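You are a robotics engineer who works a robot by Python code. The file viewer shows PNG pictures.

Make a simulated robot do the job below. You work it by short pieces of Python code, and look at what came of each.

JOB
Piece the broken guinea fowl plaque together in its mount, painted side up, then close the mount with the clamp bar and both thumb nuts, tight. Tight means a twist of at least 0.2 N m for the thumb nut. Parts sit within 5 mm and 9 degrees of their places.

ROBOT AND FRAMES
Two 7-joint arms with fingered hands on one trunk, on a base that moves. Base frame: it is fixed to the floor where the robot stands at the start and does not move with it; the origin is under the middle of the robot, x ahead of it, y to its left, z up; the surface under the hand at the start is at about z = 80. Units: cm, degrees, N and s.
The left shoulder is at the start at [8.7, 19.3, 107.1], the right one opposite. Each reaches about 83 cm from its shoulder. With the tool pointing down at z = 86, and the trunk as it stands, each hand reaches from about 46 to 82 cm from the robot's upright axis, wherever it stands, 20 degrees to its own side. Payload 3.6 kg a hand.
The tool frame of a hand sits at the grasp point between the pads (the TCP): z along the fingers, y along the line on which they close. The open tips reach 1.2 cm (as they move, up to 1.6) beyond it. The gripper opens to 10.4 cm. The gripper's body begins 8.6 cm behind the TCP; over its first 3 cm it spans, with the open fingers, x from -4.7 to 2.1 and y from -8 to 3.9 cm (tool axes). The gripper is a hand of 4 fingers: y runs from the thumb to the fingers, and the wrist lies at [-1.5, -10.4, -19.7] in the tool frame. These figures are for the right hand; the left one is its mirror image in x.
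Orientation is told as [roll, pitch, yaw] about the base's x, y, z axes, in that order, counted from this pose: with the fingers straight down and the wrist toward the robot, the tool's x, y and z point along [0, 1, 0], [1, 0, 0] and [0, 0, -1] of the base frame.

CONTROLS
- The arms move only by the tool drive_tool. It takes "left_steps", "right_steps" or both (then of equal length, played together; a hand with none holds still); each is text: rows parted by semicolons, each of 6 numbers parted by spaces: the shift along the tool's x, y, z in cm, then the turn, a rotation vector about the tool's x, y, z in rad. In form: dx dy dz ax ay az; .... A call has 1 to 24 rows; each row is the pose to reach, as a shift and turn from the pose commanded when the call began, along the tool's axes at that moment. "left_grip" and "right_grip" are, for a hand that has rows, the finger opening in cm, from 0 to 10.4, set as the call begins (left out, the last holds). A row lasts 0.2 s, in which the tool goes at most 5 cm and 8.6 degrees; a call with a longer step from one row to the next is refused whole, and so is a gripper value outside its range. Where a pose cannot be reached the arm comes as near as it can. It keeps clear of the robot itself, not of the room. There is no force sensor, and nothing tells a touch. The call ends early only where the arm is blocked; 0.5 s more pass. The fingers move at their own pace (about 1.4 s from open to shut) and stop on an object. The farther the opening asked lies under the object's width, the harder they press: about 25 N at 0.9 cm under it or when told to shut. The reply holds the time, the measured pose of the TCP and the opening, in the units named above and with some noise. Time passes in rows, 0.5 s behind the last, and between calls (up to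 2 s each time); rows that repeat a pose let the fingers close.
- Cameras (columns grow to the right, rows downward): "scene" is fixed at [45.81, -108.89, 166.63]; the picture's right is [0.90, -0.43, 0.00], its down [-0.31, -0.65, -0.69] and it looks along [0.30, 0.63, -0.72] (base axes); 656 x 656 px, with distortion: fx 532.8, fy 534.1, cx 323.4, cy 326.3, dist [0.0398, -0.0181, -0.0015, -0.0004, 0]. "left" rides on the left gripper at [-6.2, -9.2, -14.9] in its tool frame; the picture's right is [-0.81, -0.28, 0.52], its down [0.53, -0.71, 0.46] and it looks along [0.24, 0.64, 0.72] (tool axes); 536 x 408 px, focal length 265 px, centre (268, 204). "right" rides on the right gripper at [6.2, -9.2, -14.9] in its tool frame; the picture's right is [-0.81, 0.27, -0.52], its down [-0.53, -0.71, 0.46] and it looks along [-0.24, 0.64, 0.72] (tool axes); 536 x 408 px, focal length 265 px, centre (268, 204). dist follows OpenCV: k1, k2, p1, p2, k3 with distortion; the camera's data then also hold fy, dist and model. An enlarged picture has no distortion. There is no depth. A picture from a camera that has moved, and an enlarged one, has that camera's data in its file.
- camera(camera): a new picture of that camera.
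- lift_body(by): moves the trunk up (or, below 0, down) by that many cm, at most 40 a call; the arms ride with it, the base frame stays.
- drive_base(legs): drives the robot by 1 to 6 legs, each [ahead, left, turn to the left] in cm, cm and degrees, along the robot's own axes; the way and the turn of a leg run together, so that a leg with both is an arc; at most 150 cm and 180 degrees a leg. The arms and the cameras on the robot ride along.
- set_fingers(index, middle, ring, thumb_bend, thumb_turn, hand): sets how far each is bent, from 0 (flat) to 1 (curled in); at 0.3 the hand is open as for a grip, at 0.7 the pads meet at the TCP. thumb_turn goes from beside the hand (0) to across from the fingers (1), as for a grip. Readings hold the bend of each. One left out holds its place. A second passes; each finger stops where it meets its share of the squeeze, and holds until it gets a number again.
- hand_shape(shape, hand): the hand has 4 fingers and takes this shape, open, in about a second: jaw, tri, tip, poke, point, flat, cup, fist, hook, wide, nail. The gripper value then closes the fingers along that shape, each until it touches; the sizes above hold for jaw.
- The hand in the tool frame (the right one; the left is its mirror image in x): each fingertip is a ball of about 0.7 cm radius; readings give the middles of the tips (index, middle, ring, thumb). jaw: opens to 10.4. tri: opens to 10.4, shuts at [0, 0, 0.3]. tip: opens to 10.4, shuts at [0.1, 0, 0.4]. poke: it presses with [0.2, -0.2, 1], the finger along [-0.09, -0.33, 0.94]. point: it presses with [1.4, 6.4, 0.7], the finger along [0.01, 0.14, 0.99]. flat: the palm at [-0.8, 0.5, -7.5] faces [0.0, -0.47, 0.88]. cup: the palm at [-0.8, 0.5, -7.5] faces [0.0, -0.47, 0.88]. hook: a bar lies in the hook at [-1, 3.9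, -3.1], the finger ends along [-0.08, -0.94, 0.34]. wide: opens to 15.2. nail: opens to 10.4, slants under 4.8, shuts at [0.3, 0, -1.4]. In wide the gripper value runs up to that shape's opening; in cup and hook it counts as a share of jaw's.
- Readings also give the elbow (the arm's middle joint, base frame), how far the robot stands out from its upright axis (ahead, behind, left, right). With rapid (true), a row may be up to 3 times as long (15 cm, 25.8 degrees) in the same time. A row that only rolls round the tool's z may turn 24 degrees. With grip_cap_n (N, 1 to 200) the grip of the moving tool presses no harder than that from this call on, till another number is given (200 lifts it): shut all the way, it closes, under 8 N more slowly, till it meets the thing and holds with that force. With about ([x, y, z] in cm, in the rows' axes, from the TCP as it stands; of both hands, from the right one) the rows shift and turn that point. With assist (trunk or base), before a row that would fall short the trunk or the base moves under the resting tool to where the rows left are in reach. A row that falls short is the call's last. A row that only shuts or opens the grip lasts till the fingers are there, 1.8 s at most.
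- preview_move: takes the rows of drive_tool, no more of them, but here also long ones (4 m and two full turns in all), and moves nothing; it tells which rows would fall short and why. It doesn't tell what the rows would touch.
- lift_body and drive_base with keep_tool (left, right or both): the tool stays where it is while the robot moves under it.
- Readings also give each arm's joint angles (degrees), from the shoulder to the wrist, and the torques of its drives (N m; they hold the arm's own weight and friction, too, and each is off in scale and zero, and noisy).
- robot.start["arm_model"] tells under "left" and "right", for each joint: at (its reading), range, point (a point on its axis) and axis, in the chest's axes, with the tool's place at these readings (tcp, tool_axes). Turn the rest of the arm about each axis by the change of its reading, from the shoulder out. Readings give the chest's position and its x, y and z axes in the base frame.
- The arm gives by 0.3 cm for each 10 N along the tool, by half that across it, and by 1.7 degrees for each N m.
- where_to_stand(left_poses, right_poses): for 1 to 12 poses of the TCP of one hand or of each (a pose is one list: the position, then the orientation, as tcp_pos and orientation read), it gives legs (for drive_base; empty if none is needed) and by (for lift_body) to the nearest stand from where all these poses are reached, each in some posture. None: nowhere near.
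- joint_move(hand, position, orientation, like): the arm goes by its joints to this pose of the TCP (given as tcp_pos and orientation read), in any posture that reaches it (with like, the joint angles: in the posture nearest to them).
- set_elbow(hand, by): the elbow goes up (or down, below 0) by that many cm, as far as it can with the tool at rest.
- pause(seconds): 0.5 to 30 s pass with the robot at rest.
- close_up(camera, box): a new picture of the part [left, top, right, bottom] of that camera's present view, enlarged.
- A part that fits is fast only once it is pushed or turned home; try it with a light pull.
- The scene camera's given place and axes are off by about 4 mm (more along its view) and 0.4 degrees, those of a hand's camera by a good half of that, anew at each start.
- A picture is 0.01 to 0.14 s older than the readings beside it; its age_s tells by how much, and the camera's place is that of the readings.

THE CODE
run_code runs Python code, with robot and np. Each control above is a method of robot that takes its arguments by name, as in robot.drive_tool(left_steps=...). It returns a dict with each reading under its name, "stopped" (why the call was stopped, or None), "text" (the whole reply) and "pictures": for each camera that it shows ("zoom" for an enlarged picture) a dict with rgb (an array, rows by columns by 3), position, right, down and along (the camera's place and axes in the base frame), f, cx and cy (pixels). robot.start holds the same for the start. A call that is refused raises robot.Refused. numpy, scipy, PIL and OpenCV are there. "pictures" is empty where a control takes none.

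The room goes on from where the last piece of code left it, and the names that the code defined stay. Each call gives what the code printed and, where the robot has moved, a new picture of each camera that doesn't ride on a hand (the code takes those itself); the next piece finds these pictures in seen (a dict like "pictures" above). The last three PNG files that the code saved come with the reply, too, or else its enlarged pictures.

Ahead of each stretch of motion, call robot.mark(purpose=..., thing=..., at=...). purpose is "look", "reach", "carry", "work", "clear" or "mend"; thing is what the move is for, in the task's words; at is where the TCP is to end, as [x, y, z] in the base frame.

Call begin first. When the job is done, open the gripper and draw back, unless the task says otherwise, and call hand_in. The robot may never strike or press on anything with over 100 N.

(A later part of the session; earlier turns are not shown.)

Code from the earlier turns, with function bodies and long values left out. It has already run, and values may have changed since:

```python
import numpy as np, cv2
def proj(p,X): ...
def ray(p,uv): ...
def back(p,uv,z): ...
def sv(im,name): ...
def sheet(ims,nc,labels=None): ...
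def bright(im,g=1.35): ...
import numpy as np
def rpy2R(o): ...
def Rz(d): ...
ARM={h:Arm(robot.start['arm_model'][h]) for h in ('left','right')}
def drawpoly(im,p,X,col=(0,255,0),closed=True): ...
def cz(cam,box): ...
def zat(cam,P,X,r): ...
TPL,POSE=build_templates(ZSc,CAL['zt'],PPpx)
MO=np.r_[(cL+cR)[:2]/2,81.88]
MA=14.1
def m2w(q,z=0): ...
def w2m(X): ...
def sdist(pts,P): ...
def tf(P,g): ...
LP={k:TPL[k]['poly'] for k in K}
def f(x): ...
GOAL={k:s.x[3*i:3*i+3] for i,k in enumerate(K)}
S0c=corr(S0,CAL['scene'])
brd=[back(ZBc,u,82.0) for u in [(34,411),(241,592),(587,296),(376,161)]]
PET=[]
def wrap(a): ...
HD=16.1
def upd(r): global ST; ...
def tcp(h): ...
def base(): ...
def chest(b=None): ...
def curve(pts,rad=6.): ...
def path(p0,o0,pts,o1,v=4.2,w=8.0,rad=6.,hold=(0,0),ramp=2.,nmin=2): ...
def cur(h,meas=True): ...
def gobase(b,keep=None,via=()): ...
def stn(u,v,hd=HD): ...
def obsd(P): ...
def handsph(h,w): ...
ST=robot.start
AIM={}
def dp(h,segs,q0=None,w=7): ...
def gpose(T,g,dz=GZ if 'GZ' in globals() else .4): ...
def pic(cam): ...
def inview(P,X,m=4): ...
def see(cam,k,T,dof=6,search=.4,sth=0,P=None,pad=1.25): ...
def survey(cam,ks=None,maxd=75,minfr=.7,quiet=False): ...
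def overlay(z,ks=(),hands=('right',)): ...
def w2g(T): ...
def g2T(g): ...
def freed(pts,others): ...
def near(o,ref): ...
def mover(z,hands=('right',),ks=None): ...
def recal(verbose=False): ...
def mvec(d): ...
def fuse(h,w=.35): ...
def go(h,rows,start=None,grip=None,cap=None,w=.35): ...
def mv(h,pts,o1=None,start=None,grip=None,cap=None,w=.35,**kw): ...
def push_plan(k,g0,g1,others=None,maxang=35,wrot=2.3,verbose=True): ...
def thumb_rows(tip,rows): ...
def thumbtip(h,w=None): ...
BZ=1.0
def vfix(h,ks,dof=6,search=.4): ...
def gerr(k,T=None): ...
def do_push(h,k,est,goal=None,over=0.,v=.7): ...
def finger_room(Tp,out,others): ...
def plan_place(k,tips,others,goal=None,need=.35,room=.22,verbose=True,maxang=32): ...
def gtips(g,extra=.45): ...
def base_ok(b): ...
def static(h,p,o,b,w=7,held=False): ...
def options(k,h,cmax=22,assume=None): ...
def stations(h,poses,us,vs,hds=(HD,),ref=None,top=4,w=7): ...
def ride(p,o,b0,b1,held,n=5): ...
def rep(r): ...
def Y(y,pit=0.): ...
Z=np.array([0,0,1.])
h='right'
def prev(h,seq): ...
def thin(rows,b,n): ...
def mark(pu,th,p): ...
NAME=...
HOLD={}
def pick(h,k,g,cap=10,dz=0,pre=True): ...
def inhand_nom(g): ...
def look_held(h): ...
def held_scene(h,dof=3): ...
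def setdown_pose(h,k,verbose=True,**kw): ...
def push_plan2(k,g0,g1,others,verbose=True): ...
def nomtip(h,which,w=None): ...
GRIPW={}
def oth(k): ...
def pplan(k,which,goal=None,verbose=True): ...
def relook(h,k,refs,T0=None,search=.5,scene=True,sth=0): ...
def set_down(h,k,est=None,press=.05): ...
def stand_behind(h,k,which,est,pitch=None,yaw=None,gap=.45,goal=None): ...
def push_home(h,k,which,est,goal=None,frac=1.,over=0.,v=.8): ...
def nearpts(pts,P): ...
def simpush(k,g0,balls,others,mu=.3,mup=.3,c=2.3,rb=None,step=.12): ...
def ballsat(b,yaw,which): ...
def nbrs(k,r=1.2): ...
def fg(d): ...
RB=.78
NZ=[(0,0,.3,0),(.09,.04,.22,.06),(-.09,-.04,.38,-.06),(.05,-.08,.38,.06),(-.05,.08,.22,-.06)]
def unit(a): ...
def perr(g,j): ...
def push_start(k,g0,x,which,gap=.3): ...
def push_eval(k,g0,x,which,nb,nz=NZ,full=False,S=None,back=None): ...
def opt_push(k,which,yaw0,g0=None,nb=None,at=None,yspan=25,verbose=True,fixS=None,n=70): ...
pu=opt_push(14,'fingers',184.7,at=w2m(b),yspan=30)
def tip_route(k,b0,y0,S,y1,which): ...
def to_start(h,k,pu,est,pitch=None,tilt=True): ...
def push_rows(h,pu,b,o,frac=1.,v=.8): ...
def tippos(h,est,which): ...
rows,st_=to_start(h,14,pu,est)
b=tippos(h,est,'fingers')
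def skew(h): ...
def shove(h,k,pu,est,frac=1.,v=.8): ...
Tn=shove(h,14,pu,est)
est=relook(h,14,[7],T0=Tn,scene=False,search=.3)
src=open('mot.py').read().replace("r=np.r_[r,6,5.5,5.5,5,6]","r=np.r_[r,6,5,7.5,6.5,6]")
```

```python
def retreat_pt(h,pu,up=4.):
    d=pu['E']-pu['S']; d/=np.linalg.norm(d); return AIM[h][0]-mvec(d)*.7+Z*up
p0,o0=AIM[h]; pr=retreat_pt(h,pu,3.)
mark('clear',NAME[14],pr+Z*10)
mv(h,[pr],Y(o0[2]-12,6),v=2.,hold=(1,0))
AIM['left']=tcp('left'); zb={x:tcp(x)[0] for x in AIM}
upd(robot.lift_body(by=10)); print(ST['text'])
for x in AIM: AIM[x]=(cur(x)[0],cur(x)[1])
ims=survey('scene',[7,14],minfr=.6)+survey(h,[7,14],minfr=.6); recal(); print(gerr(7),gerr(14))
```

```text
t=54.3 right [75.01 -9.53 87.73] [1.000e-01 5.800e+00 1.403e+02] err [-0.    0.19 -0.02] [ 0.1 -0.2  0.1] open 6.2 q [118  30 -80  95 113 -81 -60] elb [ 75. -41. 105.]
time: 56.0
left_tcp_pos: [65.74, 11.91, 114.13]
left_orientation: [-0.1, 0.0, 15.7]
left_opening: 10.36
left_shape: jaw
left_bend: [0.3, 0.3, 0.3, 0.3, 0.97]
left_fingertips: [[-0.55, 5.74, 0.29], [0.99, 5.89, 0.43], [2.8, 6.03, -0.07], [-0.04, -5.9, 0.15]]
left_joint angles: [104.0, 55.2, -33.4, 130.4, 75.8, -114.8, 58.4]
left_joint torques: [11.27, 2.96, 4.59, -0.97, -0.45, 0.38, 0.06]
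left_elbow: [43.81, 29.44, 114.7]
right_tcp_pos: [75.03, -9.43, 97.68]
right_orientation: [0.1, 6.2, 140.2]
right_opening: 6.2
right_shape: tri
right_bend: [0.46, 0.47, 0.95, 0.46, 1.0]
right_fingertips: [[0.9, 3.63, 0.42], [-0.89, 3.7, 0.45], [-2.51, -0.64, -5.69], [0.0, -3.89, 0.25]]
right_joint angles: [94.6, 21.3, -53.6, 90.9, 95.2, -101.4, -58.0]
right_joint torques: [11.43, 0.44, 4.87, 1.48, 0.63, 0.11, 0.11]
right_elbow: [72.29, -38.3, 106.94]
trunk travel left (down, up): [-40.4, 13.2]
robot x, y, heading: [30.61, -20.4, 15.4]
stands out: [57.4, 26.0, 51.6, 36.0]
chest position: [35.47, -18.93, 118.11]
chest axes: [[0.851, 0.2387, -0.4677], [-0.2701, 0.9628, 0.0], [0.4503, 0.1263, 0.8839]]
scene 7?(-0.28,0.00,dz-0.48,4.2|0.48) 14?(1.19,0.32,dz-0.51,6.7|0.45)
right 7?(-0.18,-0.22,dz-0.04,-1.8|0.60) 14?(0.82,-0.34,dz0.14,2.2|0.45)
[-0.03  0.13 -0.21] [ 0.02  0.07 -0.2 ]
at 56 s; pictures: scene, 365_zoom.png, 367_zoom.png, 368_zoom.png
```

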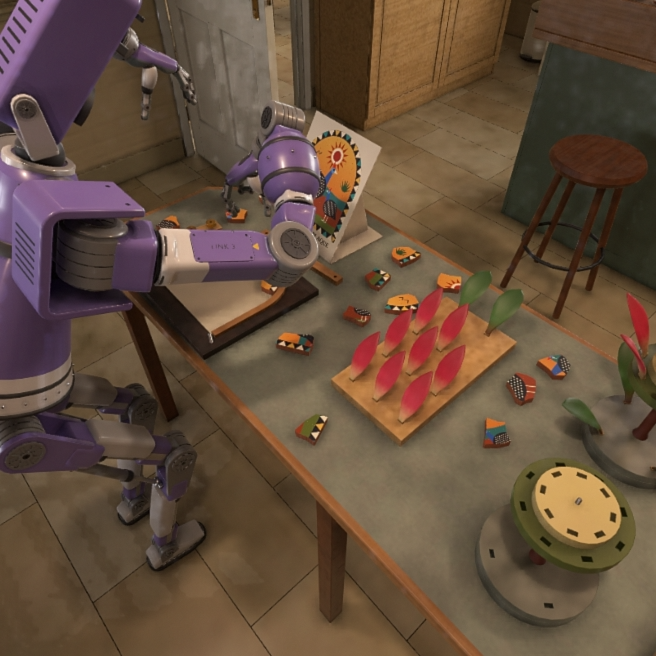

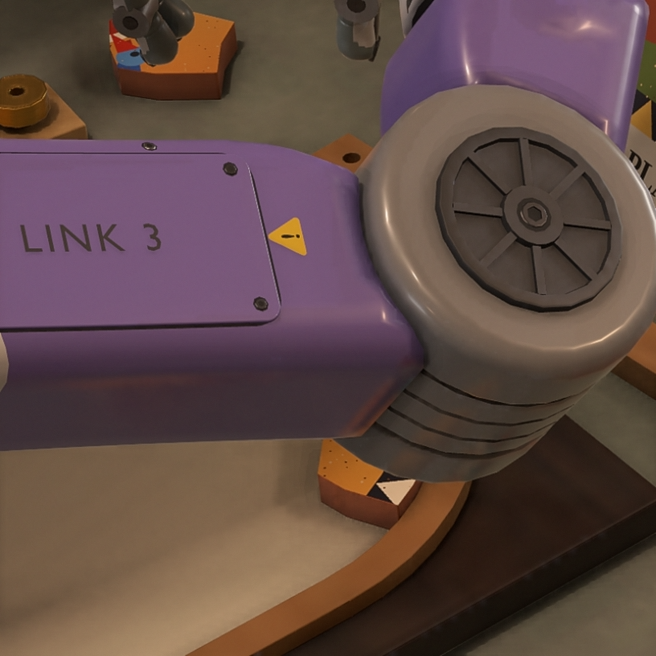

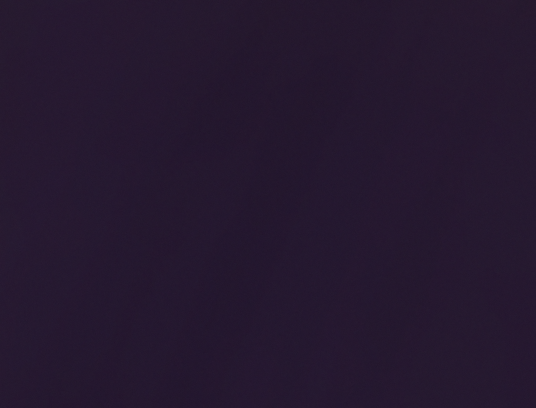

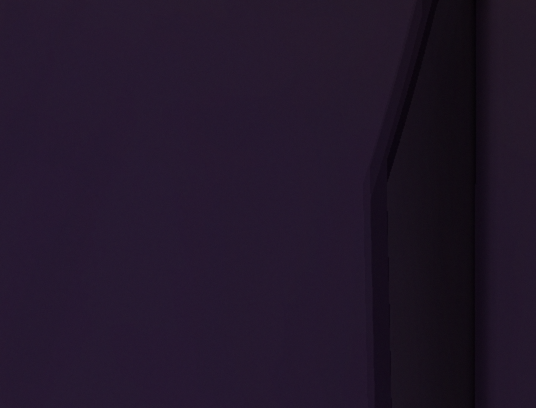

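```python
def onplane(p,uv,X0,n): d=ray(p,uv); return p['position']+d*((X0-p['position'])@n/(d@n))
bb=base(); nn=Rz(bb[2])[:,1]
for px in [(73,380),(72,330),(95,420),(192,455)]:
    for off in (0,-8):
        X=onplane(S0c,px,np.r_[bb[:2],0]+nn*off,nn); print(px,off,((X[:2]-bb[:2])@Rz(bb[2])[:2,:2]).round(1),X[2].round(1))
h='right'; op=options(11,h)
for o_ in op:
    print(wrap(o_['g']['a']-90),'pick',stations(h,[(o_['pp'],[0,0,o_['yp']]),(o_['pp']+[0,0,8],[0,0,o_['yp']])],(28,32,35),range(-50,-19,5),ref=base(),top=5),
      'place',stations(h,[(o_['pq'],[0,0,o_['yq']])],range(16,36,4),range(-48,-5,6),ref=base(),top=4))
```

```text
(73, 380) 0 [-2.6 -0. ] 76.2
(73, 380) -8 [-3.1 -8. ] 84.4
(72, 330) 0 [ 1.7 -0. ] 88.8
(72, 330) -8 [ 0.7 -8. ] 95.8
(95, 420) 0 [-2.6 -0. ] 61.1
(95, 420) -8 [-3.2 -8. ] 70.6
(192, 455) 0 [15.8 -0. ] 24.2
(192, 455) -8 [13.5 -8. ] 37.1
a=-110 c=10 w=5.0 | pick yaw(rel)   64 hand clear 1.1 | place yaw -112 push dir  15 dist 4.1 gap 1.29 side 0.38 normal 12
a=  65 c= 4 w=5.0 | pick yaw(rel) -121 hand clear 0.9 | place yaw   63 push dir  15 dist 4.6 gap 1.40 side 0.38 normal 12
-110 pick [(16, 28, -30, 16.1), (16, 28, -25, 16.1), (16, 28, -35, 16.1), (16, 32, -30, 16.1), (16, 32, -25, 16.1)] place [(20, 32, -24, 16.1), (17, 24, -24, 16.1), (18, 20, -18, 16.1), (17, 20, -24, 16.1)]
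65 pick [(13, 32, -25, 16.1), (13, 32, -20, 16.1), (13, 35, -25, 16.1), (13, 28, -25, 16.1), (13, 35, -20, 16.1)] place [(20, 24, -30, 16.1), (28, 20, -30, 16.1), (24, 20, -24, 16.1), (26, 24, -36, 16.1)]
at 56 s; pictures: none, as the robot has not moved
```

```python
def yawmap(h,p,b,pit):
    return ' '.join('%3d'%max(-1,static(h,p,Y(y+HD,pit),b)) for y in range(-210,211,20))
o_=op[0]; print('          ',' '.join('%3d'%y for y in range(-210,211,20)))
for u,v in ((24,-28),(28,-26),(32,-26)):
    for pit in (-18,0,18): print(u,v,'%3d'%pit,yawmap(h,o_['pq']+Z*1,stn(u,v),pit))
    print(u,v,'pick',yawmap(h,o_['pp'],stn(u,v),0))
g0=GOAL[11]+np.r_[o_['pl']['off'],0]
pu=opt_push(11,'thumb',-50,g0=g0); pu=opt_push(11,'fingers',-140,g0=g0,yspan=30)
```

```text
-210 -190 -170 -150 -130 -110 -90 -70 -50 -30 -10  10  30  50  70  90 110 130 150 170 190 210
24 -28 -18  28  20   9   1  -1  -1  -1   0   1   4   7   9   7  10  18  28  28  28  28  20   9   1
24 -28   0  28  28  25  19  14  12  11  11  13  16  16  13  12  15  20  27  28  28  28  28  25  19
24 -28  18  28  28  28  26  25  25  25  25  25  25  24  24  24  26  28  28  28  28  28  28  28  26
24 -28 pick  -1  -1  -1  -1  -1  -1   7   6  12  26  28  28  28  19  -1  -1  -1  -1  -1  -1  -1  -1
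28 -26 -18  28  25  17   9   5   3   1   0   0   2   2   2   0   2  10  20  28  28  28  25  17   9
28 -26   0  28  28  26  24  19  15  13  11  13  12   8   5   4   6  11  18  26  28  28  28  26  24
28 -26  18  28  28  28  26  26  25  23  20  18  17  15  14  15  16  18  21  25  28  28  28  28  26
28 -26 pick  -1  -1  -1  -1  -1   8   7   6  12  26  28  28  28  19  13  -1  -1  -1  -1  -1  -1  -1
32 -26 -18  28  28  22  13   7   2   0  -1  -1  -1   0   0  -1  -1   3  12  23  28  28  28  22  13
32 -26   0  28  28  26  25  21  17  15  12  11   8   3   0  -1   0   4  10  18  25  28  28  26  25
32 -26  18  22  24  25  25  22  20  18  15  13  11   9   8   8   9  11  14  17  20  22  24  25  25
32 -26 pick  -1  -1  -1   8  16   8   7   6  12  26  28  28  16  19  14  10  -1  -1  -1  -1  -1   8
  push thumb: start [-4.56  9.39] end [-5.71 13.61] yaw -50.0 cost 0.11 -> [[0.02, 0.01, -0.78], [-0.09, -0.03, 1.06], [0.08, 0.03, -1.68]] squeeze 0.00 {}
  push fingers: start [-5.03  8.66] end [-6.17 12.89] yaw -110.0 cost 0.11 -> [[0.0, 0.0, -0.11], [-0.09, -0.01, 1.32], [0.08, -0.01, -1.36]] squeeze 0.00 {}
at 56 s; pictures: none, as the robot has not moved
```

```python
def joints_w(h):
    cp,C=chest(); return ARM[h].fk(np.array(ST[h+'_joint angles']))[2]@C.T+cp
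def clear_now(h,dz=0,de=0,held=False):
    p,o=cur(h); J=joints_w(h); J[5,2]+=dz; J[3,2]+=de; S=handsph(h,ST[h+'_opening']); P=S[:,:3]@rpy2R(o).T+p+Z*dz
    Q=np.array([J[3]+(J[5]-J[3])*t for t in (0,.25,.5,.75)]); r=np.array([6,5,7.5,6.5])
    return {k:round(float((v-S[:,3]).min()),1) for k,v in obsd(P).items()},{k:round(float((v-r).min()),1) for k,v in obsd(Q).items()}
g=o_['g']; pp,yp=gpose(POSE[11],g); b1=stn(29,-26)
mark('reach',NAME[11],pp)
gobase(b1); fuse(h,.6); b1=base()
p0,o0=AIM[h]; oh=near(Y(yp),o0[2]); A_=path(p0,o0,[pp+Z*16,pp+Z*7],oh,hold=(0,5),rad=10)
rep(dp(h,[(A_+path(pp+Z*7,oh,[pp],oh),b1,False)],np.array(ST['right_joint angles'])))
pq,yq=o_['pq'],o_['yq']; C_=path(pp,oh,[pp+Z*12,pq+Z*9,pq],Y(oh[2]-175),hold=(8,2))
if prev(h,thin(A_,b1,5)+[(pp,oh,b1)]+thin(C_,b1,14)):
    go(h,A_,grip=g['wmax']+1.9); print(clear_now(h),clear_now(h,-7,-7))
    ims=survey(h,minfr=.55)+survey('scene',[7,14,11],minfr=.6); recal(); print(gerr(7),gerr(14)); sv(pic(h)['rgb'],'a.png')
```

```text
t=57.5 base [ 35.01 -16.73  16.5 ] uv [ 29.  -25.8] aim [ 35.1 -16.9  16.1]
  cost 8 margin 20 clear 1.1 petal psi [65, 70, 75, 80, 85, 85, 85, 85, 85, 85, 85, 85, 85, 85, 85, 85, 85] end q [90, 51, -70, 48, 116, -67, -80]
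  preview: right hand would fall short: row 17, 18, 19, 20 (row 17: joint 6, 7 at its end (1 is at the shoulder); short by 1.8 cm and 7.0 degrees; another posture of the arm reaches the last pose; with assist the robot looks for a place from which the rows are in reach)
right fingertips at the last pose, as now bent (base frame): [[67.6, -11.9, 83.1], [65.8, -11.7, 83.1], [64.6, -7.2, 89.1], [67.4, -4.2, 83.2]]
at 58 s; pictures: scene
```

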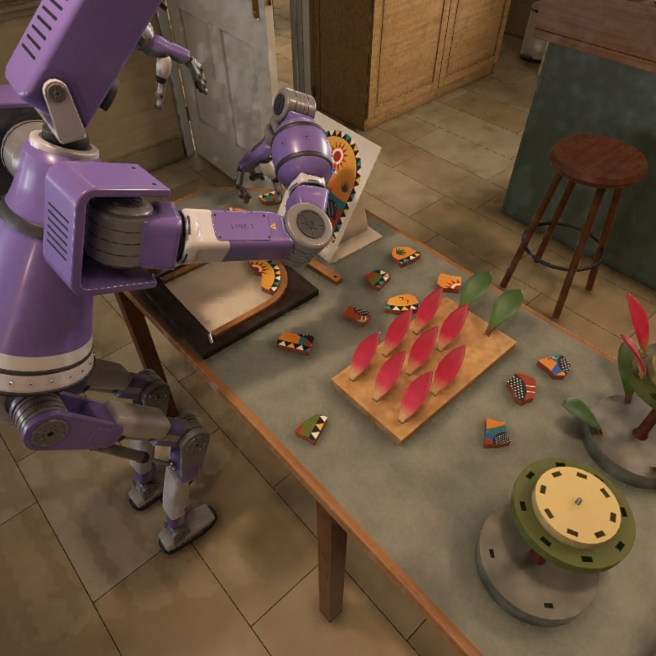

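```python
src=open('plan2.py').read().replace("mg=np.minimum(mg,(q[...,3]-20))[:2].max(0)","mg=np.where(q[...,5]<0,np.minimum(mg,(q[...,3]-20)),-99)[:2].max(0)"); open('plan2.py','w').write(src); exec(src)
print('          ',' '.join('%3d'%y for y in range(-210,211,20)))
for u,v,hd in ((29,-26,HD),(20,-26,HD),(14,-20,HD),(20,-14,HD),(20,-10,HD-20),(24,-10,HD-20),(14,-10,HD-20),(20,-36,HD)):
    for pit in (0,18): print(u,v,'%3d'%hd,'%3d'%pit,yawmap(h,o_['pq']+Z*1,stn(u,v,hd),pit))
print('pick',yawmap(h,o_['pp'],base(),0))
for o2 in op: print(stations(h,[(o2['pp'],[0,0,o2['yp']]),(o2['pp']+[0,0,8],[0,0,o2['yp']])],(29,33,37),range(-50,-14,5),hds=(HD,HD-20),ref=base(),top=5))
```

```text
-210 -190 -170 -150 -130 -110 -90 -70 -50 -30 -10  10  30  50  70  90 110 130 150 170 190 210
29 -26  16   0  28  28  26  24  19  15   6  -1  -1   6   7   4   3   5  10  16  24  28  28  28  26  24
29 -26  16  18  28  28  28  26  26  24   8  -1  11  16  14  13  14  15  17  20  23  26  28  28  28  26
20 -26  16   0  28  26  21  16  11   2  -1   3  11  19  20  18  18  21  28  28  28  28  28  26  21  16
20 -26  16  18  28  28  26  26  22   7  -1  11  24  26  28  28  28  28  28  28  28  28  28  28  26  26
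14 -20  16   0  26  20  15   9   1  -1   3  11  18  25  26  24  26  28  28  28  28  28  26  20  15   9
14 -20  16  18  28  27  26  23  10  -1   8  21  26  27  28  28  28  28  28  28  28  28  28  27  26  23
20 -14  16   0  28  25  20  15   9   0  -1   6  15  12  10   9  12  18  25  28  28  28  28  25  20  15
20 -14  16  18  28  28  26  25  16   0   5  16  21  21  20  21  23  25  28  28  28  28  28  28  26  25
20 -10  -3   0  25  18  13   5  -1   0   6  16  21  24  23  23  27  28  28  28  28  28  25  18  13   5
20 -10  -3  18  28  26  25  17   1   1  16  25  26  28  28  28  28  28  28  28  28  28  28  26  25  17
24 -10  -3   0  26  22  19  12   4  -1   1  10  18  17  15  15  18  25  28  28  28  28  26  22  19  12
24 -10  -3  18  28  26  26  23   8  -1  10  24  26  27  26  27  28  28  28  28  28  28  28  26  26  23
14 -10  -3   0   6  -1  -1  -1   1   8  13  19  25  28  28  28  28  28  28  28  28  23   6  -1  -1  -1
14 -10  -3  18  27  25  21   7  -1  10  23  26  28  28  28  28  28  28  28  28  28  28  27  25  21   7
20 -36  16   0  26  17  10   4   1  -1  -1   5   8  14  20  28  28  28  28  28  28  28  26  17  10   4
20 -36  16  18  25  22  20  18  18   7  -1  10  19  22  28  28  28  28  28  28  28  28  25  22  20  18
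pick  -1  -1  -1  -1  11   8   7   6  12  26  28  28  25  19  14  -1  -1  -1  -1  -1  -1  -1
[(16, 29, -25, 16.1), (16, 33, -25, 16.1), (16, 29, -30, 16.1), (16, 33, -30, 16.1), (16, 33, -20, 16.1)]
[(13, 33, -25, 16.1), (13, 29, -20, 16.1), (13, 33, -20, 16.1), (13, 29, -25, 16.1), (12, 33, -30, 16.1)]
at 58 s; pictures: none, as the robot has not moved
```

```python
oq=Y(yq%360); C_=path(pp,oh,[pp+Z*12,pq+Z*9,pq],oq,hold=(10,2))
rep(dp(h,[(A_+path(pp+Z*7,oh,[pp],oh)+C_+[(pq+Z*1,Y(oq[2]-8,9)),(pq+Z*1,Y(oq[2]-16,18))],b1,False)],np.array(ST['right_joint angles'])))
if prev(h,thin(A_,b1,5)+[(pp,oh,b1)]+thin(C_,b1,15)+[(pq+Z,Y(oq[2]-14,18),b1),(m2w(GOAL[11][:2],2.5),Y(oq[2]-14,18),b1)]):
    go(h,A_,grip=g['wmax']+1.9); print(clear_now(h),clear_now(h,-7,-7))
    ims=survey(h,minfr=.55)+survey('scene',[7,14,11],minfr=.6); recal(); print(gerr(7),gerr(14)); sv(pic(h)['rgb'],'a.png')
```

```text
cost 29 margin 19 clear 1.1 petal psi [65, 80, 85, 85, 90, 90, 90, 90, 90, 95, 105, 110, 115, 115, 115, 105] end q [120, 12, -112, 114, 97, -82, -132]
  preview: ok
t=60.5 right [100.73 -36.53  88.38] [-0.1 -0.1 79.6] err [ 0.04 -0.29 -0.06] [-0.1 -0.1 -0.1] open 6.98 q [ 82  50 -36  56  92 -83 -69] elb [ 72. -50. 106.]
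({'petal': 2.1, 'board': 5.2, 'stand': 23.6, 'card': 16.8}, {'petal': 8.3, 'board': 17.8, 'stand': 26.3, 'card': 31.2}) ({'petal': 0.8, 'board': 0.9, 'stand': 23.6, 'card': 16.8}, {'petal': 1.3, 'board': 10.8, 'stand': 25.7, 'card': 29.5})
right 8(-0.18,0.02,dz0.01,-0.0|0.83) 9(-0.16,0.05,dz0.07,0.2|0.99) 11(-0.16,0.02,dz0.07,0.1|0.90)
scene 7?(-0.72,0.99,dz0.17,6.6|0.55) 14?(-0.45,-0.13,dz0.13,1.7|0.46) 11(-0.00,-0.02,dz0.14,0.0|0.79)
[-0.03  0.14 -0.21] [-0.02  0.13 -0.2 ]
at 61 s; pictures: scene, a.png
```

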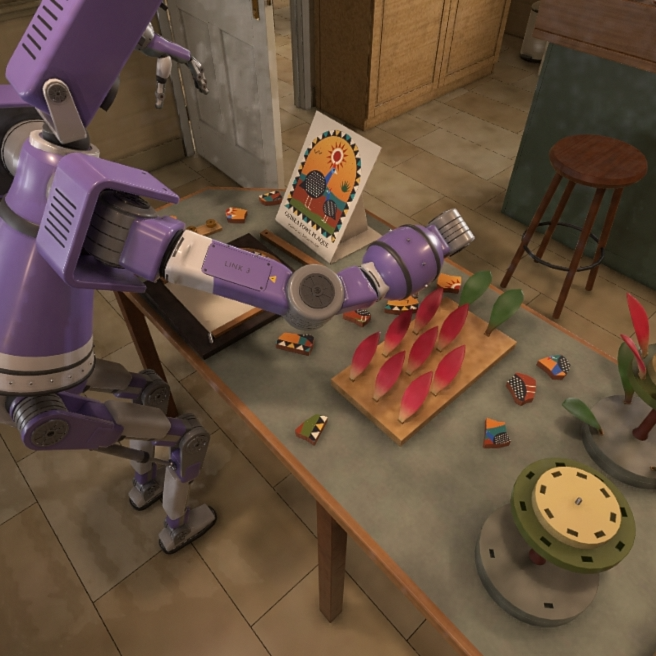

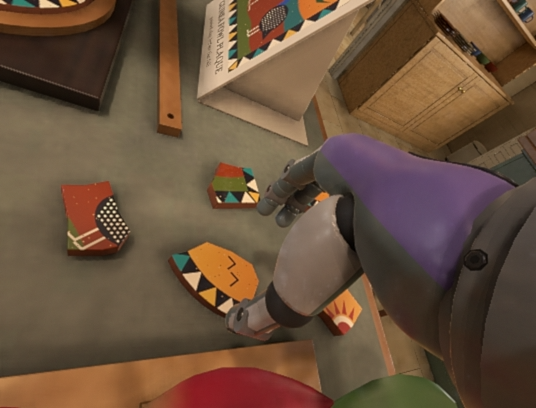

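```python
P=pic(h); im=overlay(P,[8,9,11,12])
for B,T_ in PET:
    if ((np.array([B,T_])-P['position'])@P['along']).min()>1: drawpoly(im,P,np.array([B,T_]),(255,255,0),False)
drawpoly(im,P,np.array([brd[3],brd[3]+(brd[0]-brd[3])*.5]),(0,0,255),False); sv(im,'a.png')
z=zat('scene',S0c,[99,-42,92],10); im=overlay(z,[11]); S=handsph(h,7); p,o=cur(h); J=joints_w(h)
for c,r in list(zip(S[:,:3]@rpy2R(o).T+p,S[:,3]))+list(zip([J[3]+(J[5]-J[3])*t for t in (0,.25,.5,.75)],[6,5,7.5,6.5])):
    cv2.circle(im,tuple(np.round(proj(z,c)).astype(int).tolist()),int(r*z['f']/((c-z['position'])@z['along'])),(255,255,255),1)
sv(im,'b.png')
```

```text
at 61 s; pictures: a.png, b.png
```

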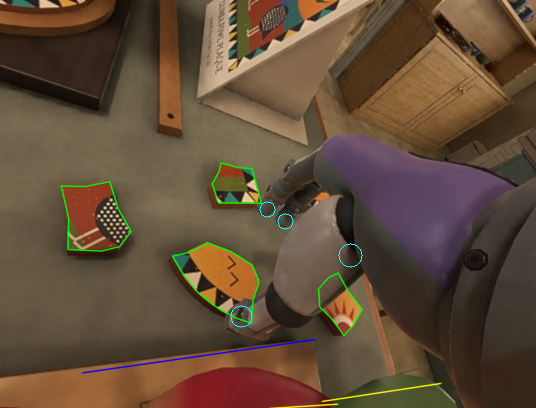

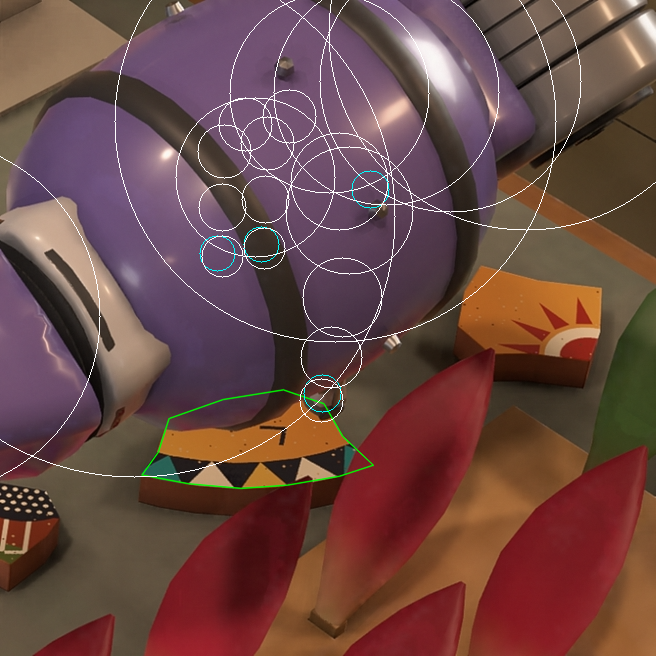

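```python
pp,yp=gpose(POSE[11],g); fuse(h,.4)
mv(h,[pp+Z*3.5,pp+Z*2],near(Y(yp),AIM[h][1][2]),v=2.5,rad=2); c=clear_now(h,-2,-2); print(c)
assert min(c[0].values())>.4 and min(c[1].values())>.5
G=pick(h,11,g,dz=-.1)
```

```text
t=61.7 right [100.53 -36.44  83.57] [-0.2 -0.1 79.7] err [-0.1  -0.15  0.12] [-0.2 -0.1  0. ] open 6.98 q [ 79  47 -36  51  91 -79 -75] elb [ 71. -49. 105.]
({'petal': 1.1, 'board': 1.1, 'stand': 23.8, 'card': 16.6}, {'petal': 3.0, 'board': 12.5, 'stand': 26.3, 'card': 29.3})
  shard seen off by [-0.09 -0.01 -0.05] 0.1 1.1 0.75
t=62.9 right [100.69 -36.22  81.2 ] [ 0.1  0.3 79.7] err [ 0.08 -0.03 -0.05] [-0.   0.2  0.1] open 6.98 q [ 79  45 -38  47  92 -77 -78] elb [ 72. -48. 104.]
  open: pos [ 0.16 -0.25 -0.35] tilt [-0.1 -0.3] yaw 20.1 wanted [-0.   -0.07] 1.9 0.67
t=64.8 right [100.68 -36.22  81.18] [ 0.   0.3 79.7] err [ 0.07 -0.03 -0.07] [-0.1  0.2  0.1] open 4.44 q [ 79  45 -38  47  92 -77 -78] elb [ 72. -48. 104.]
[[0.92, 2.69, 0.42], [-0.8, 2.78, 0.46], [-2.56, -0.68, -6.28], [0.03, -3.2, 0.27]]
  held: pos [ 0.13 -0.45 -0.39] tilt [-0.4 -0.2] yaw 20.1 1.8 0.62 width 4.98
at 65 s; pictures: scene, a.png
```

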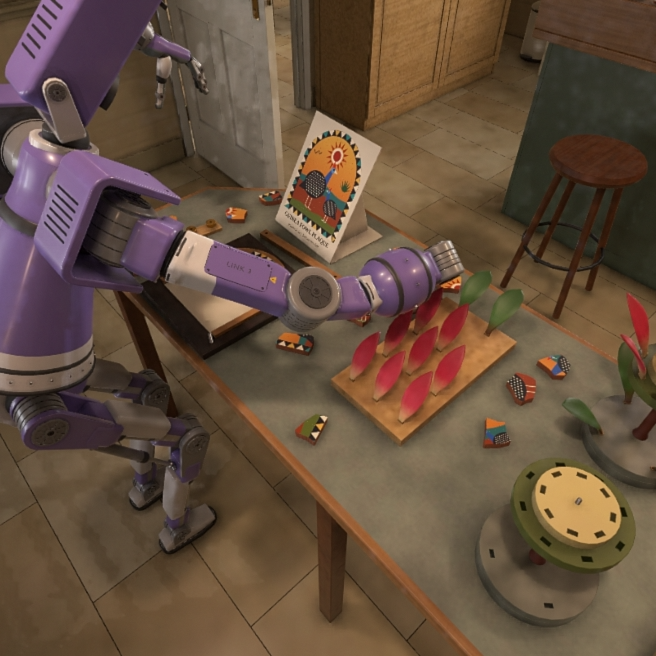

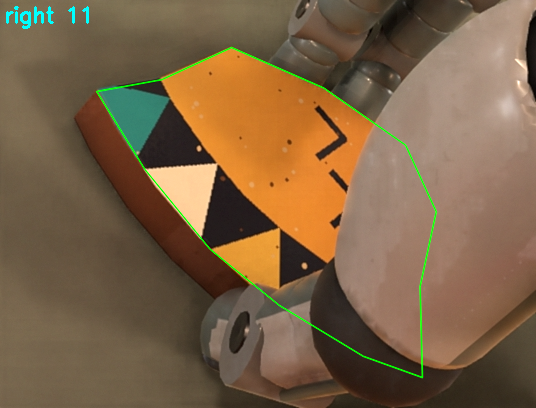

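```python
def qnow(h): return np.array(ST[h+'_joint angles'],float)
def carry_here(h,k,yref,up=9,arrive=7,hold=(6,2),lead=(0,0)):
    fuse(h,.4); pq,oq=setdown_pose(h,k); oq=near(oq,yref); p0,o0=AIM[h]
    C_=path(p0,o0,([p0+Z*up+[lead[0],lead[1],0]] if up else [])+[pq+Z*arrive,pq+Z*2],oq,hold=hold,rad=8); r=dp(h,[(C_,None,True)],qnow(h)); rep(r)
    if not prev(h,thin(C_,base(),min(20,len(C_)))+[(pq,oq,base())]): raise RuntimeError('not in reach')
    mark('carry',NAME[k],pq); go(h,C_)
def at_hover(h,k,refs):
    G,s=look_held(h); H=HOLD[h]; ok=s['fr']>.3 and s['e']<7 and np.linalg.norm(G[1]-H['G'][1])<.7
    if ok: H['G']=G
    else: print('  hand view of the held shard not used'); held_scene(h)
    P=pic(h); p,o=cur(h); ds=[]; ims=[s['im']]
    for j in refs:
        if not inview(P,POSE[j][1][None],15): continue
        sj=see(h,j,POSE[j],P=P,search=.4)
        if sj is None or sj['fr']<.35 or sj['e']>6: continue
        d=POSE[j][1]-back(sj['z'],proj(sj['z'],sj['T'][1]),(POSE[j][1][2]+sj['T'][1][2])/2); print('   ref',j,d.round(2),round(sj['e'],1),round(sj['fr'],2)); ims.append(sj['im'])
        if np.linalg.norm(d)<.7: ds.append(d)
    est=(p+np.mean(ds,0),o) if ds else ((p+AIM[h][0])/2,o); print('  true-aim',(est[0]-AIM[h][0]).round(2))
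    sv(bright(sheet(ims[:3],3),1.3),'a.png'); sv(mover(P,(h,)),'b.png'); return est
carry_here(h,11,265,up=11,hold=(10,2),lead=(-.3,1.2))
est=at_hover(h,11,[7,14])
```

```text
set-down: dir 12 dist 3.50 gap 0.99 side 0.42 normal 14
  cost 20 margin 20 clear 1.6 board psi [65, 75, 85, 90, 90, 95, 100, 105, 110, 115, 115, 115, 115, 115] end q [124, -2, -119, 100, 110, -92, -152]
  preview: ok
t=71.6 right [67.06 -8.03 85.33] [-1.000e-01  0.000e+00  2.647e+02] err [-0.16 -0.17  0.08] [-0.1  0.   0.2] open 4.33 q [ 116    2 -111  101  104 -102 -149] elb [ 77. -23. 115.]
  held: pos [ 0.11 -0.29 -0.27] tilt [ 0.3 -0.1] yaw 20.1 2.6 0.55 open 4.33
   ref 7 [-0.04 -0.03  0.01] 0.8 0.99
   ref 14 [ 0. -0. -0.] 1.6 0.96
  true-aim [-0.12 -0.13  0.06]
at 72 s; pictures: scene, a.png, b.png
```

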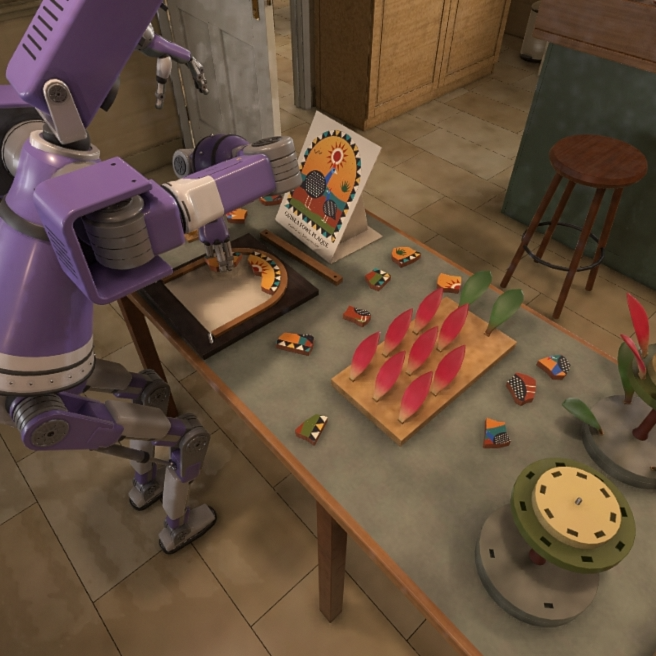

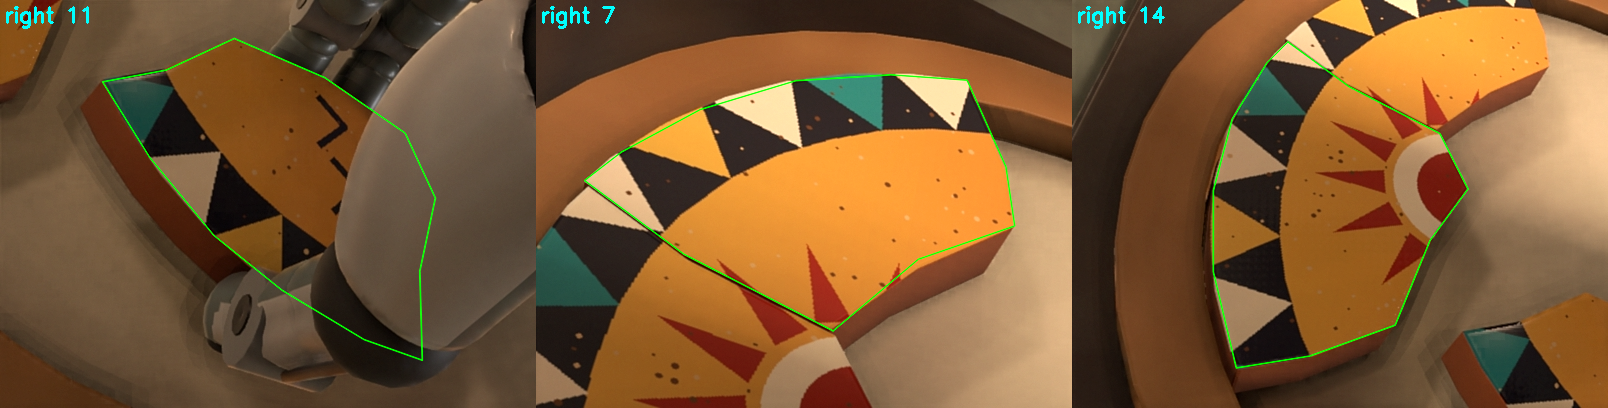

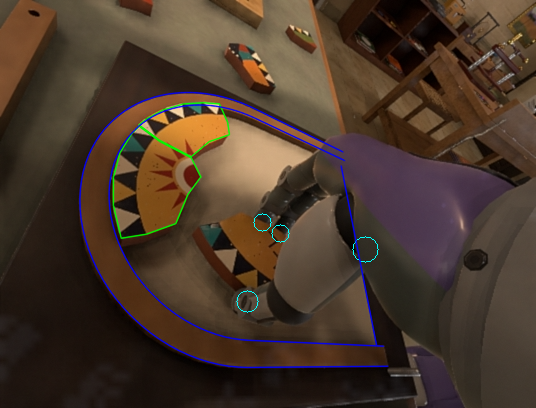

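```python
set_down(h,11,est)
mark('work',NAME[11]+': push it home',m2w(GOAL[11][:2],2.5))
est=relook(h,11,[7,14]); b=tippos(h,est,'fingers')
pu=opt_push(11,'fingers',est[1][2]-10,at=w2m(b),yspan=25)
rows,st_=to_start(h,11,pu,est); print([(w2m(r[0]).round(2).tolist(),r[1].round().tolist()) for r in rows])
```

```text
set-down: dir 12 dist 3.95 gap 1.09 side 0.42 normal 14
t=72.9 right [67.01 -7.83 83.4 ] [-1.000e-01  1.000e-01  2.646e+02] err [ 0.04 -0.06  0.14] [-0.2  0.1  0.3] open 4.32 q [ 114    1 -112   99  102 -100 -149] elb [ 76. -22. 114.]
t=74.3 right [67.02 -7.84 83.44] [-1.000e-01  1.000e-01  2.646e+02] err [ 0.05 -0.07  0.18] [-0.2  0.1  0.3] open 5.8 q [ 114    1 -112   99  102 -100 -149] elb [ 76. -22. 114.]
[[0.88, 3.63, 0.46], [-0.97, 3.63, 0.45], [-2.49, -0.73, -5.59], [0.0, -3.65, 0.32]]
   ref 7 [ 0.07 -0.07 -0.03] 0.0 0.6 0.99
   ref 14 [ 0.11 -0.05 -0.05] 0.0 1.7 0.96
   hand  [ 0.65 -3.96  0.85] dz 0.03 2.6 0.55 
   scene [ 0.92 -3.9   3.59] 7.3 0.28 (not used)
  shard 11 off goal [ 0.73 -3.91  0.87] hand true-aim [ 0.13 -0.13  0.14]
  push fingers: start [-5.64  8.61] end [-6.4  12.84] yaw 247.6 cost 0.18 -> [[-0.05, 0.04, 1.19], [-0.1, 0.06, 0.57], [0.06, 0.05, 0.1]] squeeze 0.00 {}
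[([-2.29, 12.52], [0.0, 7.0, 265.0]), ([-2.29, 12.52], [0.0, 14.0, 265.0]), ([-1.97, 12.35], [0.0, 14.0, 264.0]), ([-2.26, 11.35], [0.0, 15.0, 261.0]), ([-2.81, 10.39], [0.0, 15.0, 258.0]), ([-3.6, 9.63], [0.0, 16.0, 255.0]), ([-4.5, 8.98], [0.0, 16.0, 252.0]), ([-5.42, 8.38], [0.0, 17.0, 249.0]), ([-5.64, 8.61], [0.0, 17.0, 248.0])]
at 74 s; pictures: scene, a.png
```

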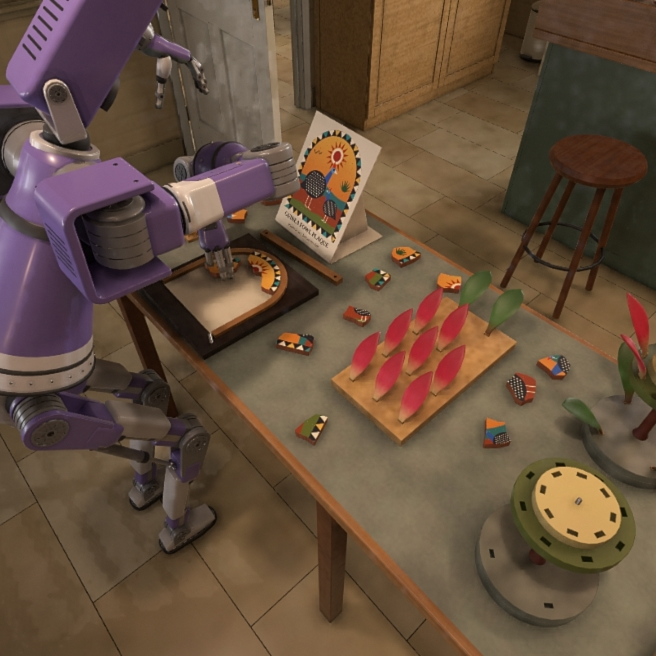

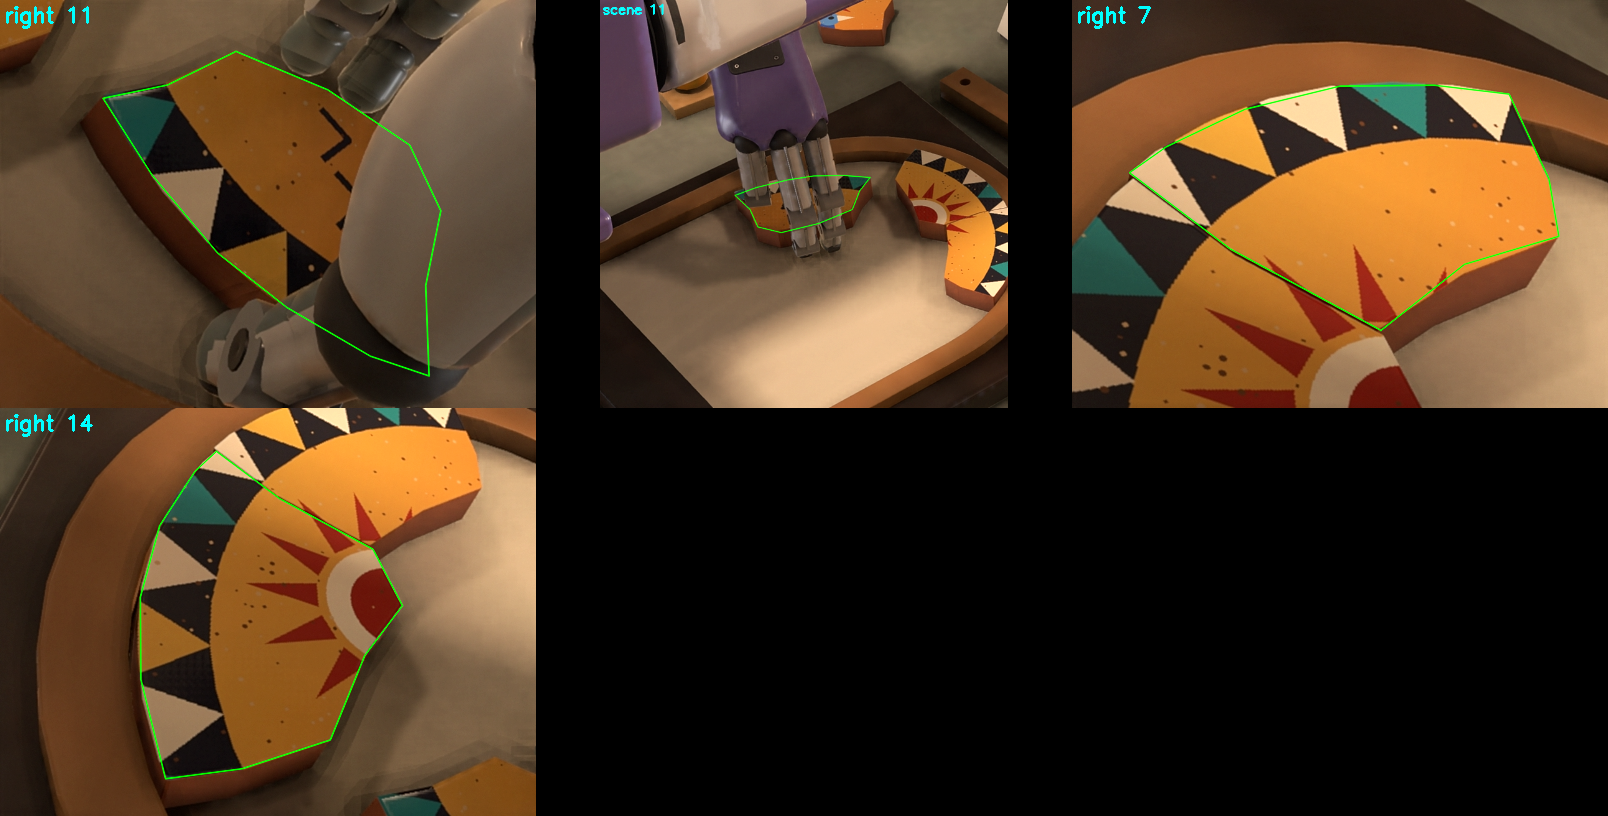

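```python
def reopt(h,k,pu,est,n=40,yspan=6,verbose=True):
    """small correction of the push from where the tip stands"""
    which=pu['which']; g0=w2g(POSE[k]); nb=nbrs(k); S=w2m(tippos(h,est,which)); y0=near(est[1],pu['yaw'])[2]+(skew(h) if which!='thumb' else 0)
    bk=unit(np.radians(y0-MA+90))*(-1 if which=='thumb' else 1); rg=np.random.default_rng(2)
    d0=sdist(ballsat(S,y0,which),tf(LP[k],g0)).min()-RB
    if d0<0: S=S+nearpts(S[None],tf(LP[k],g0))[1][0]*(-d0)
    cost=lambda x:push_eval(k,g0,x,which,nb,[(a*.4,b*.4,m,c*.4) for a,b,m,c in NZ],S=S,back=bk)
    x=np.r_[pu['E'],0,y0]; c=c0=cost(x); u=(pu['E']-S)/np.linalg.norm(pu['E']-S)
    for i in range(n):
        y=x+np.r_[u*rg.normal()*.06+np.array([-u[1],u[0]])*rg.normal()*.15,0,0]*(1 if i<n*.6 else .4); cy=cost(y)
        if cy<c: c,x=cy,y
    out,_=push_eval(k,g0,x,which,nb,NZ[:1],full=True,S=S)
    if verbose: print('  go on: tip gap %.2f, end shifted by %s, cost %.2f -> %.2f, pred'%(d0,(x[:2]-pu['E']).round(2),c0,c),fg(out[0][0][k]-GOAL[k]))
    return dict(pu,S=S,E=x[:2],yaw=y0,c=c)
def shove2(h,k,pu,est,frac=1.,v=.8):
    which=pu['which']; p0,o0=est; o0=near(o0,AIM[h][1][2]); b=tippos(h,est,which); e=pu['S']+frac*(pu['E']-pu['S'])
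    go(h,thumb_rows(nomtip(h,which),path(b,o0,[m2w(e,BZ)],o0,v=v,ramp=1.5)),start=(p0,o0),w=0)
    G_,_=simpush(k,w2g(POSE[k]),np.array([ballsat(pu['S'],pu['yaw'],which),ballsat(e,pu['yaw'],which)]),nbrs(k)); print('  expected',fg(G_[k]-GOAL[k])); return g2T(G_[k])
def stopfrac(pu,left=1.2): L=np.linalg.norm(pu['E']-pu['S']); return 1. if L<2.2 else 1-left/L
go(h,thumb_rows(nomtip(h,'fingers'),rows),start=st_,w=0)
est=relook(h,11,[7,14],search=.3); print(push_eval(11,w2g(POSE[11]),pu['x'],'fingers',nbrs(11),S=pu['S']))
Tn=shove(h,11,pu,est,frac=stopfrac(pu)); est=relook(h,11,[7,14],T0=Tn); pu2=reopt(h,11,pu,est)
```

```text
t=76.6 right [63.51 -5.96 84.46] [-2.000e-01  1.710e+01  2.473e+02] err [ 0.2   0.02 -0.01] [-0.4  0.2 -0.1] open 5.8 q [ 114    8 -107  114   96  -87 -125] elb [ 77. -26. 114.]
   ref 7 [-0.07 -0.14 -0.03] -0.1 1.2 0.97
   ref 14 [-0.03 -0.11 -0.04] -0.0 2.0 0.98
   hand  [ 0.64 -3.8   0.83] dz 0.02 2.0 0.83 
   scene [ 0.74 -3.89  0.81] 2.2 0.86 
  shard 11 off goal [ 0.74 -3.89  0.81] hand true-aim [ 0.15 -0.1  -0.03]
0.13656092888008559
  tip along 0.01 across 0.03 height 0.82
t=78.4 right [66.26 -4.69 84.73] [  0.3  17.1 247.3] err [0.15 0.04 0.09] [-0.1  0.2 -0.4] open 5.83 q [ 114    7 -106  109   97  -88 -130] elb [ 78. -26. 114.]
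  expected [ 0.21 -1.13  0.7 ]
   ref 7 [-0.01  0.13 -0.06] -0.0 1.2 0.99
   ref 14 [ 0.03  0.15 -0.06] -0.0 1.5 0.9
   hand  [ 0.29 -1.26 -0.53] dz 0.10 2.2 0.83 
   scene [ 0.18 -1.22 -0.58] 2.4 0.81 
  shard 11 off goal [ 0.18 -1.22 -0.58] hand true-aim [0.16 0.17 0.03]
  go on: tip gap -0.22, end shifted by [ 0.06 -0.01], cost 0.10 -> 0.09, pred [-0.02 -0.01 -0.16]
at 78 s; pictures: scene, a.png
```

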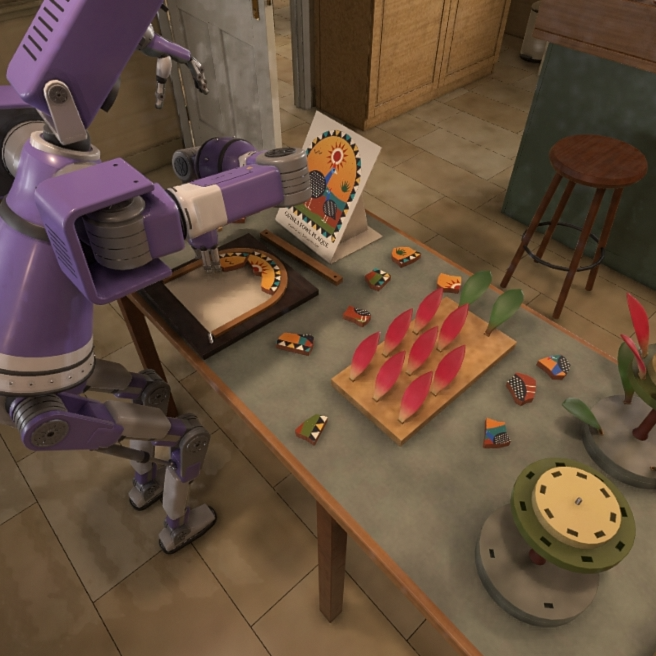

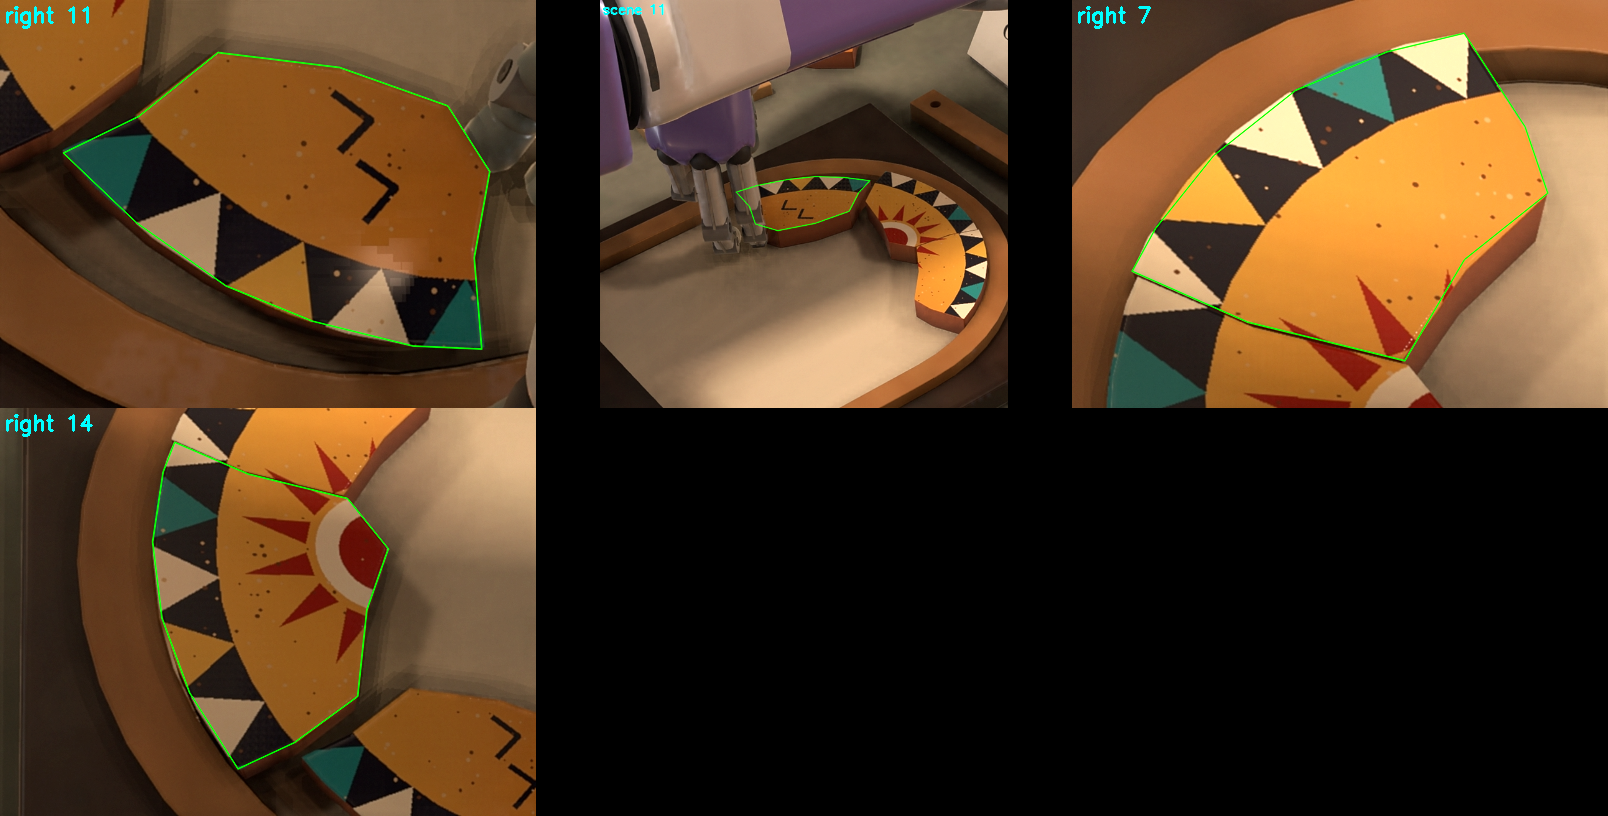

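```python
def shove2(h,k,pu,est,frac=1.,v=.8,over=.04):
    which=pu['which']; p0,o0=est; o0=near(o0,AIM[h][1][2]); b=tippos(h,est,which); D=frac*(pu['E']-pu['S']); e=pu['S']+D
    go(h,thumb_rows(nomtip(h,which),path(b,o0,[m2w(w2m(b)+D*(1+over/np.linalg.norm(D)),BZ)],o0,v=v,ramp=1.5)),start=(p0,o0),w=0)
    G_,_=simpush(k,w2g(POSE[k]),np.array([ballsat(pu['S'],pu['yaw'],which),ballsat(e,pu['yaw'],which)]),nbrs(k)); print('  expected',fg(G_[k]-GOAL[k])); return g2T(G_[k])
Tn=shove2(h,11,pu2,est); est=relook(h,11,[7,14],T0=Tn,search=.3)
```

```text
t=79.6 right [67.43 -4.45 84.65] [2.000e-01 1.720e+01 2.472e+02] err [-0.03  0.03  0.07] [-0.2  0.3 -0.5] open 5.83 q [ 115    8 -106  106   97  -89 -133] elb [ 77. -26. 114.]
  expected [-0.02 -0.01 -0.13]
   ref 7 [-0.08  0.01 -0.03] 0.0 1.2 0.99
   ref 14 [-0.05  0.03 -0.03] 0.0 2.0 0.88
   hand  [-0.01  0.06  1.08] dz 0.03 2.2 0.84 
   scene [-0.06 -0.    1.07] 2.7 0.77 
  shard 11 off goal [-0.05 -0.    1.07] hand true-aim [-0.09  0.06  0.04]
at 80 s; pictures: scene, a.png
```

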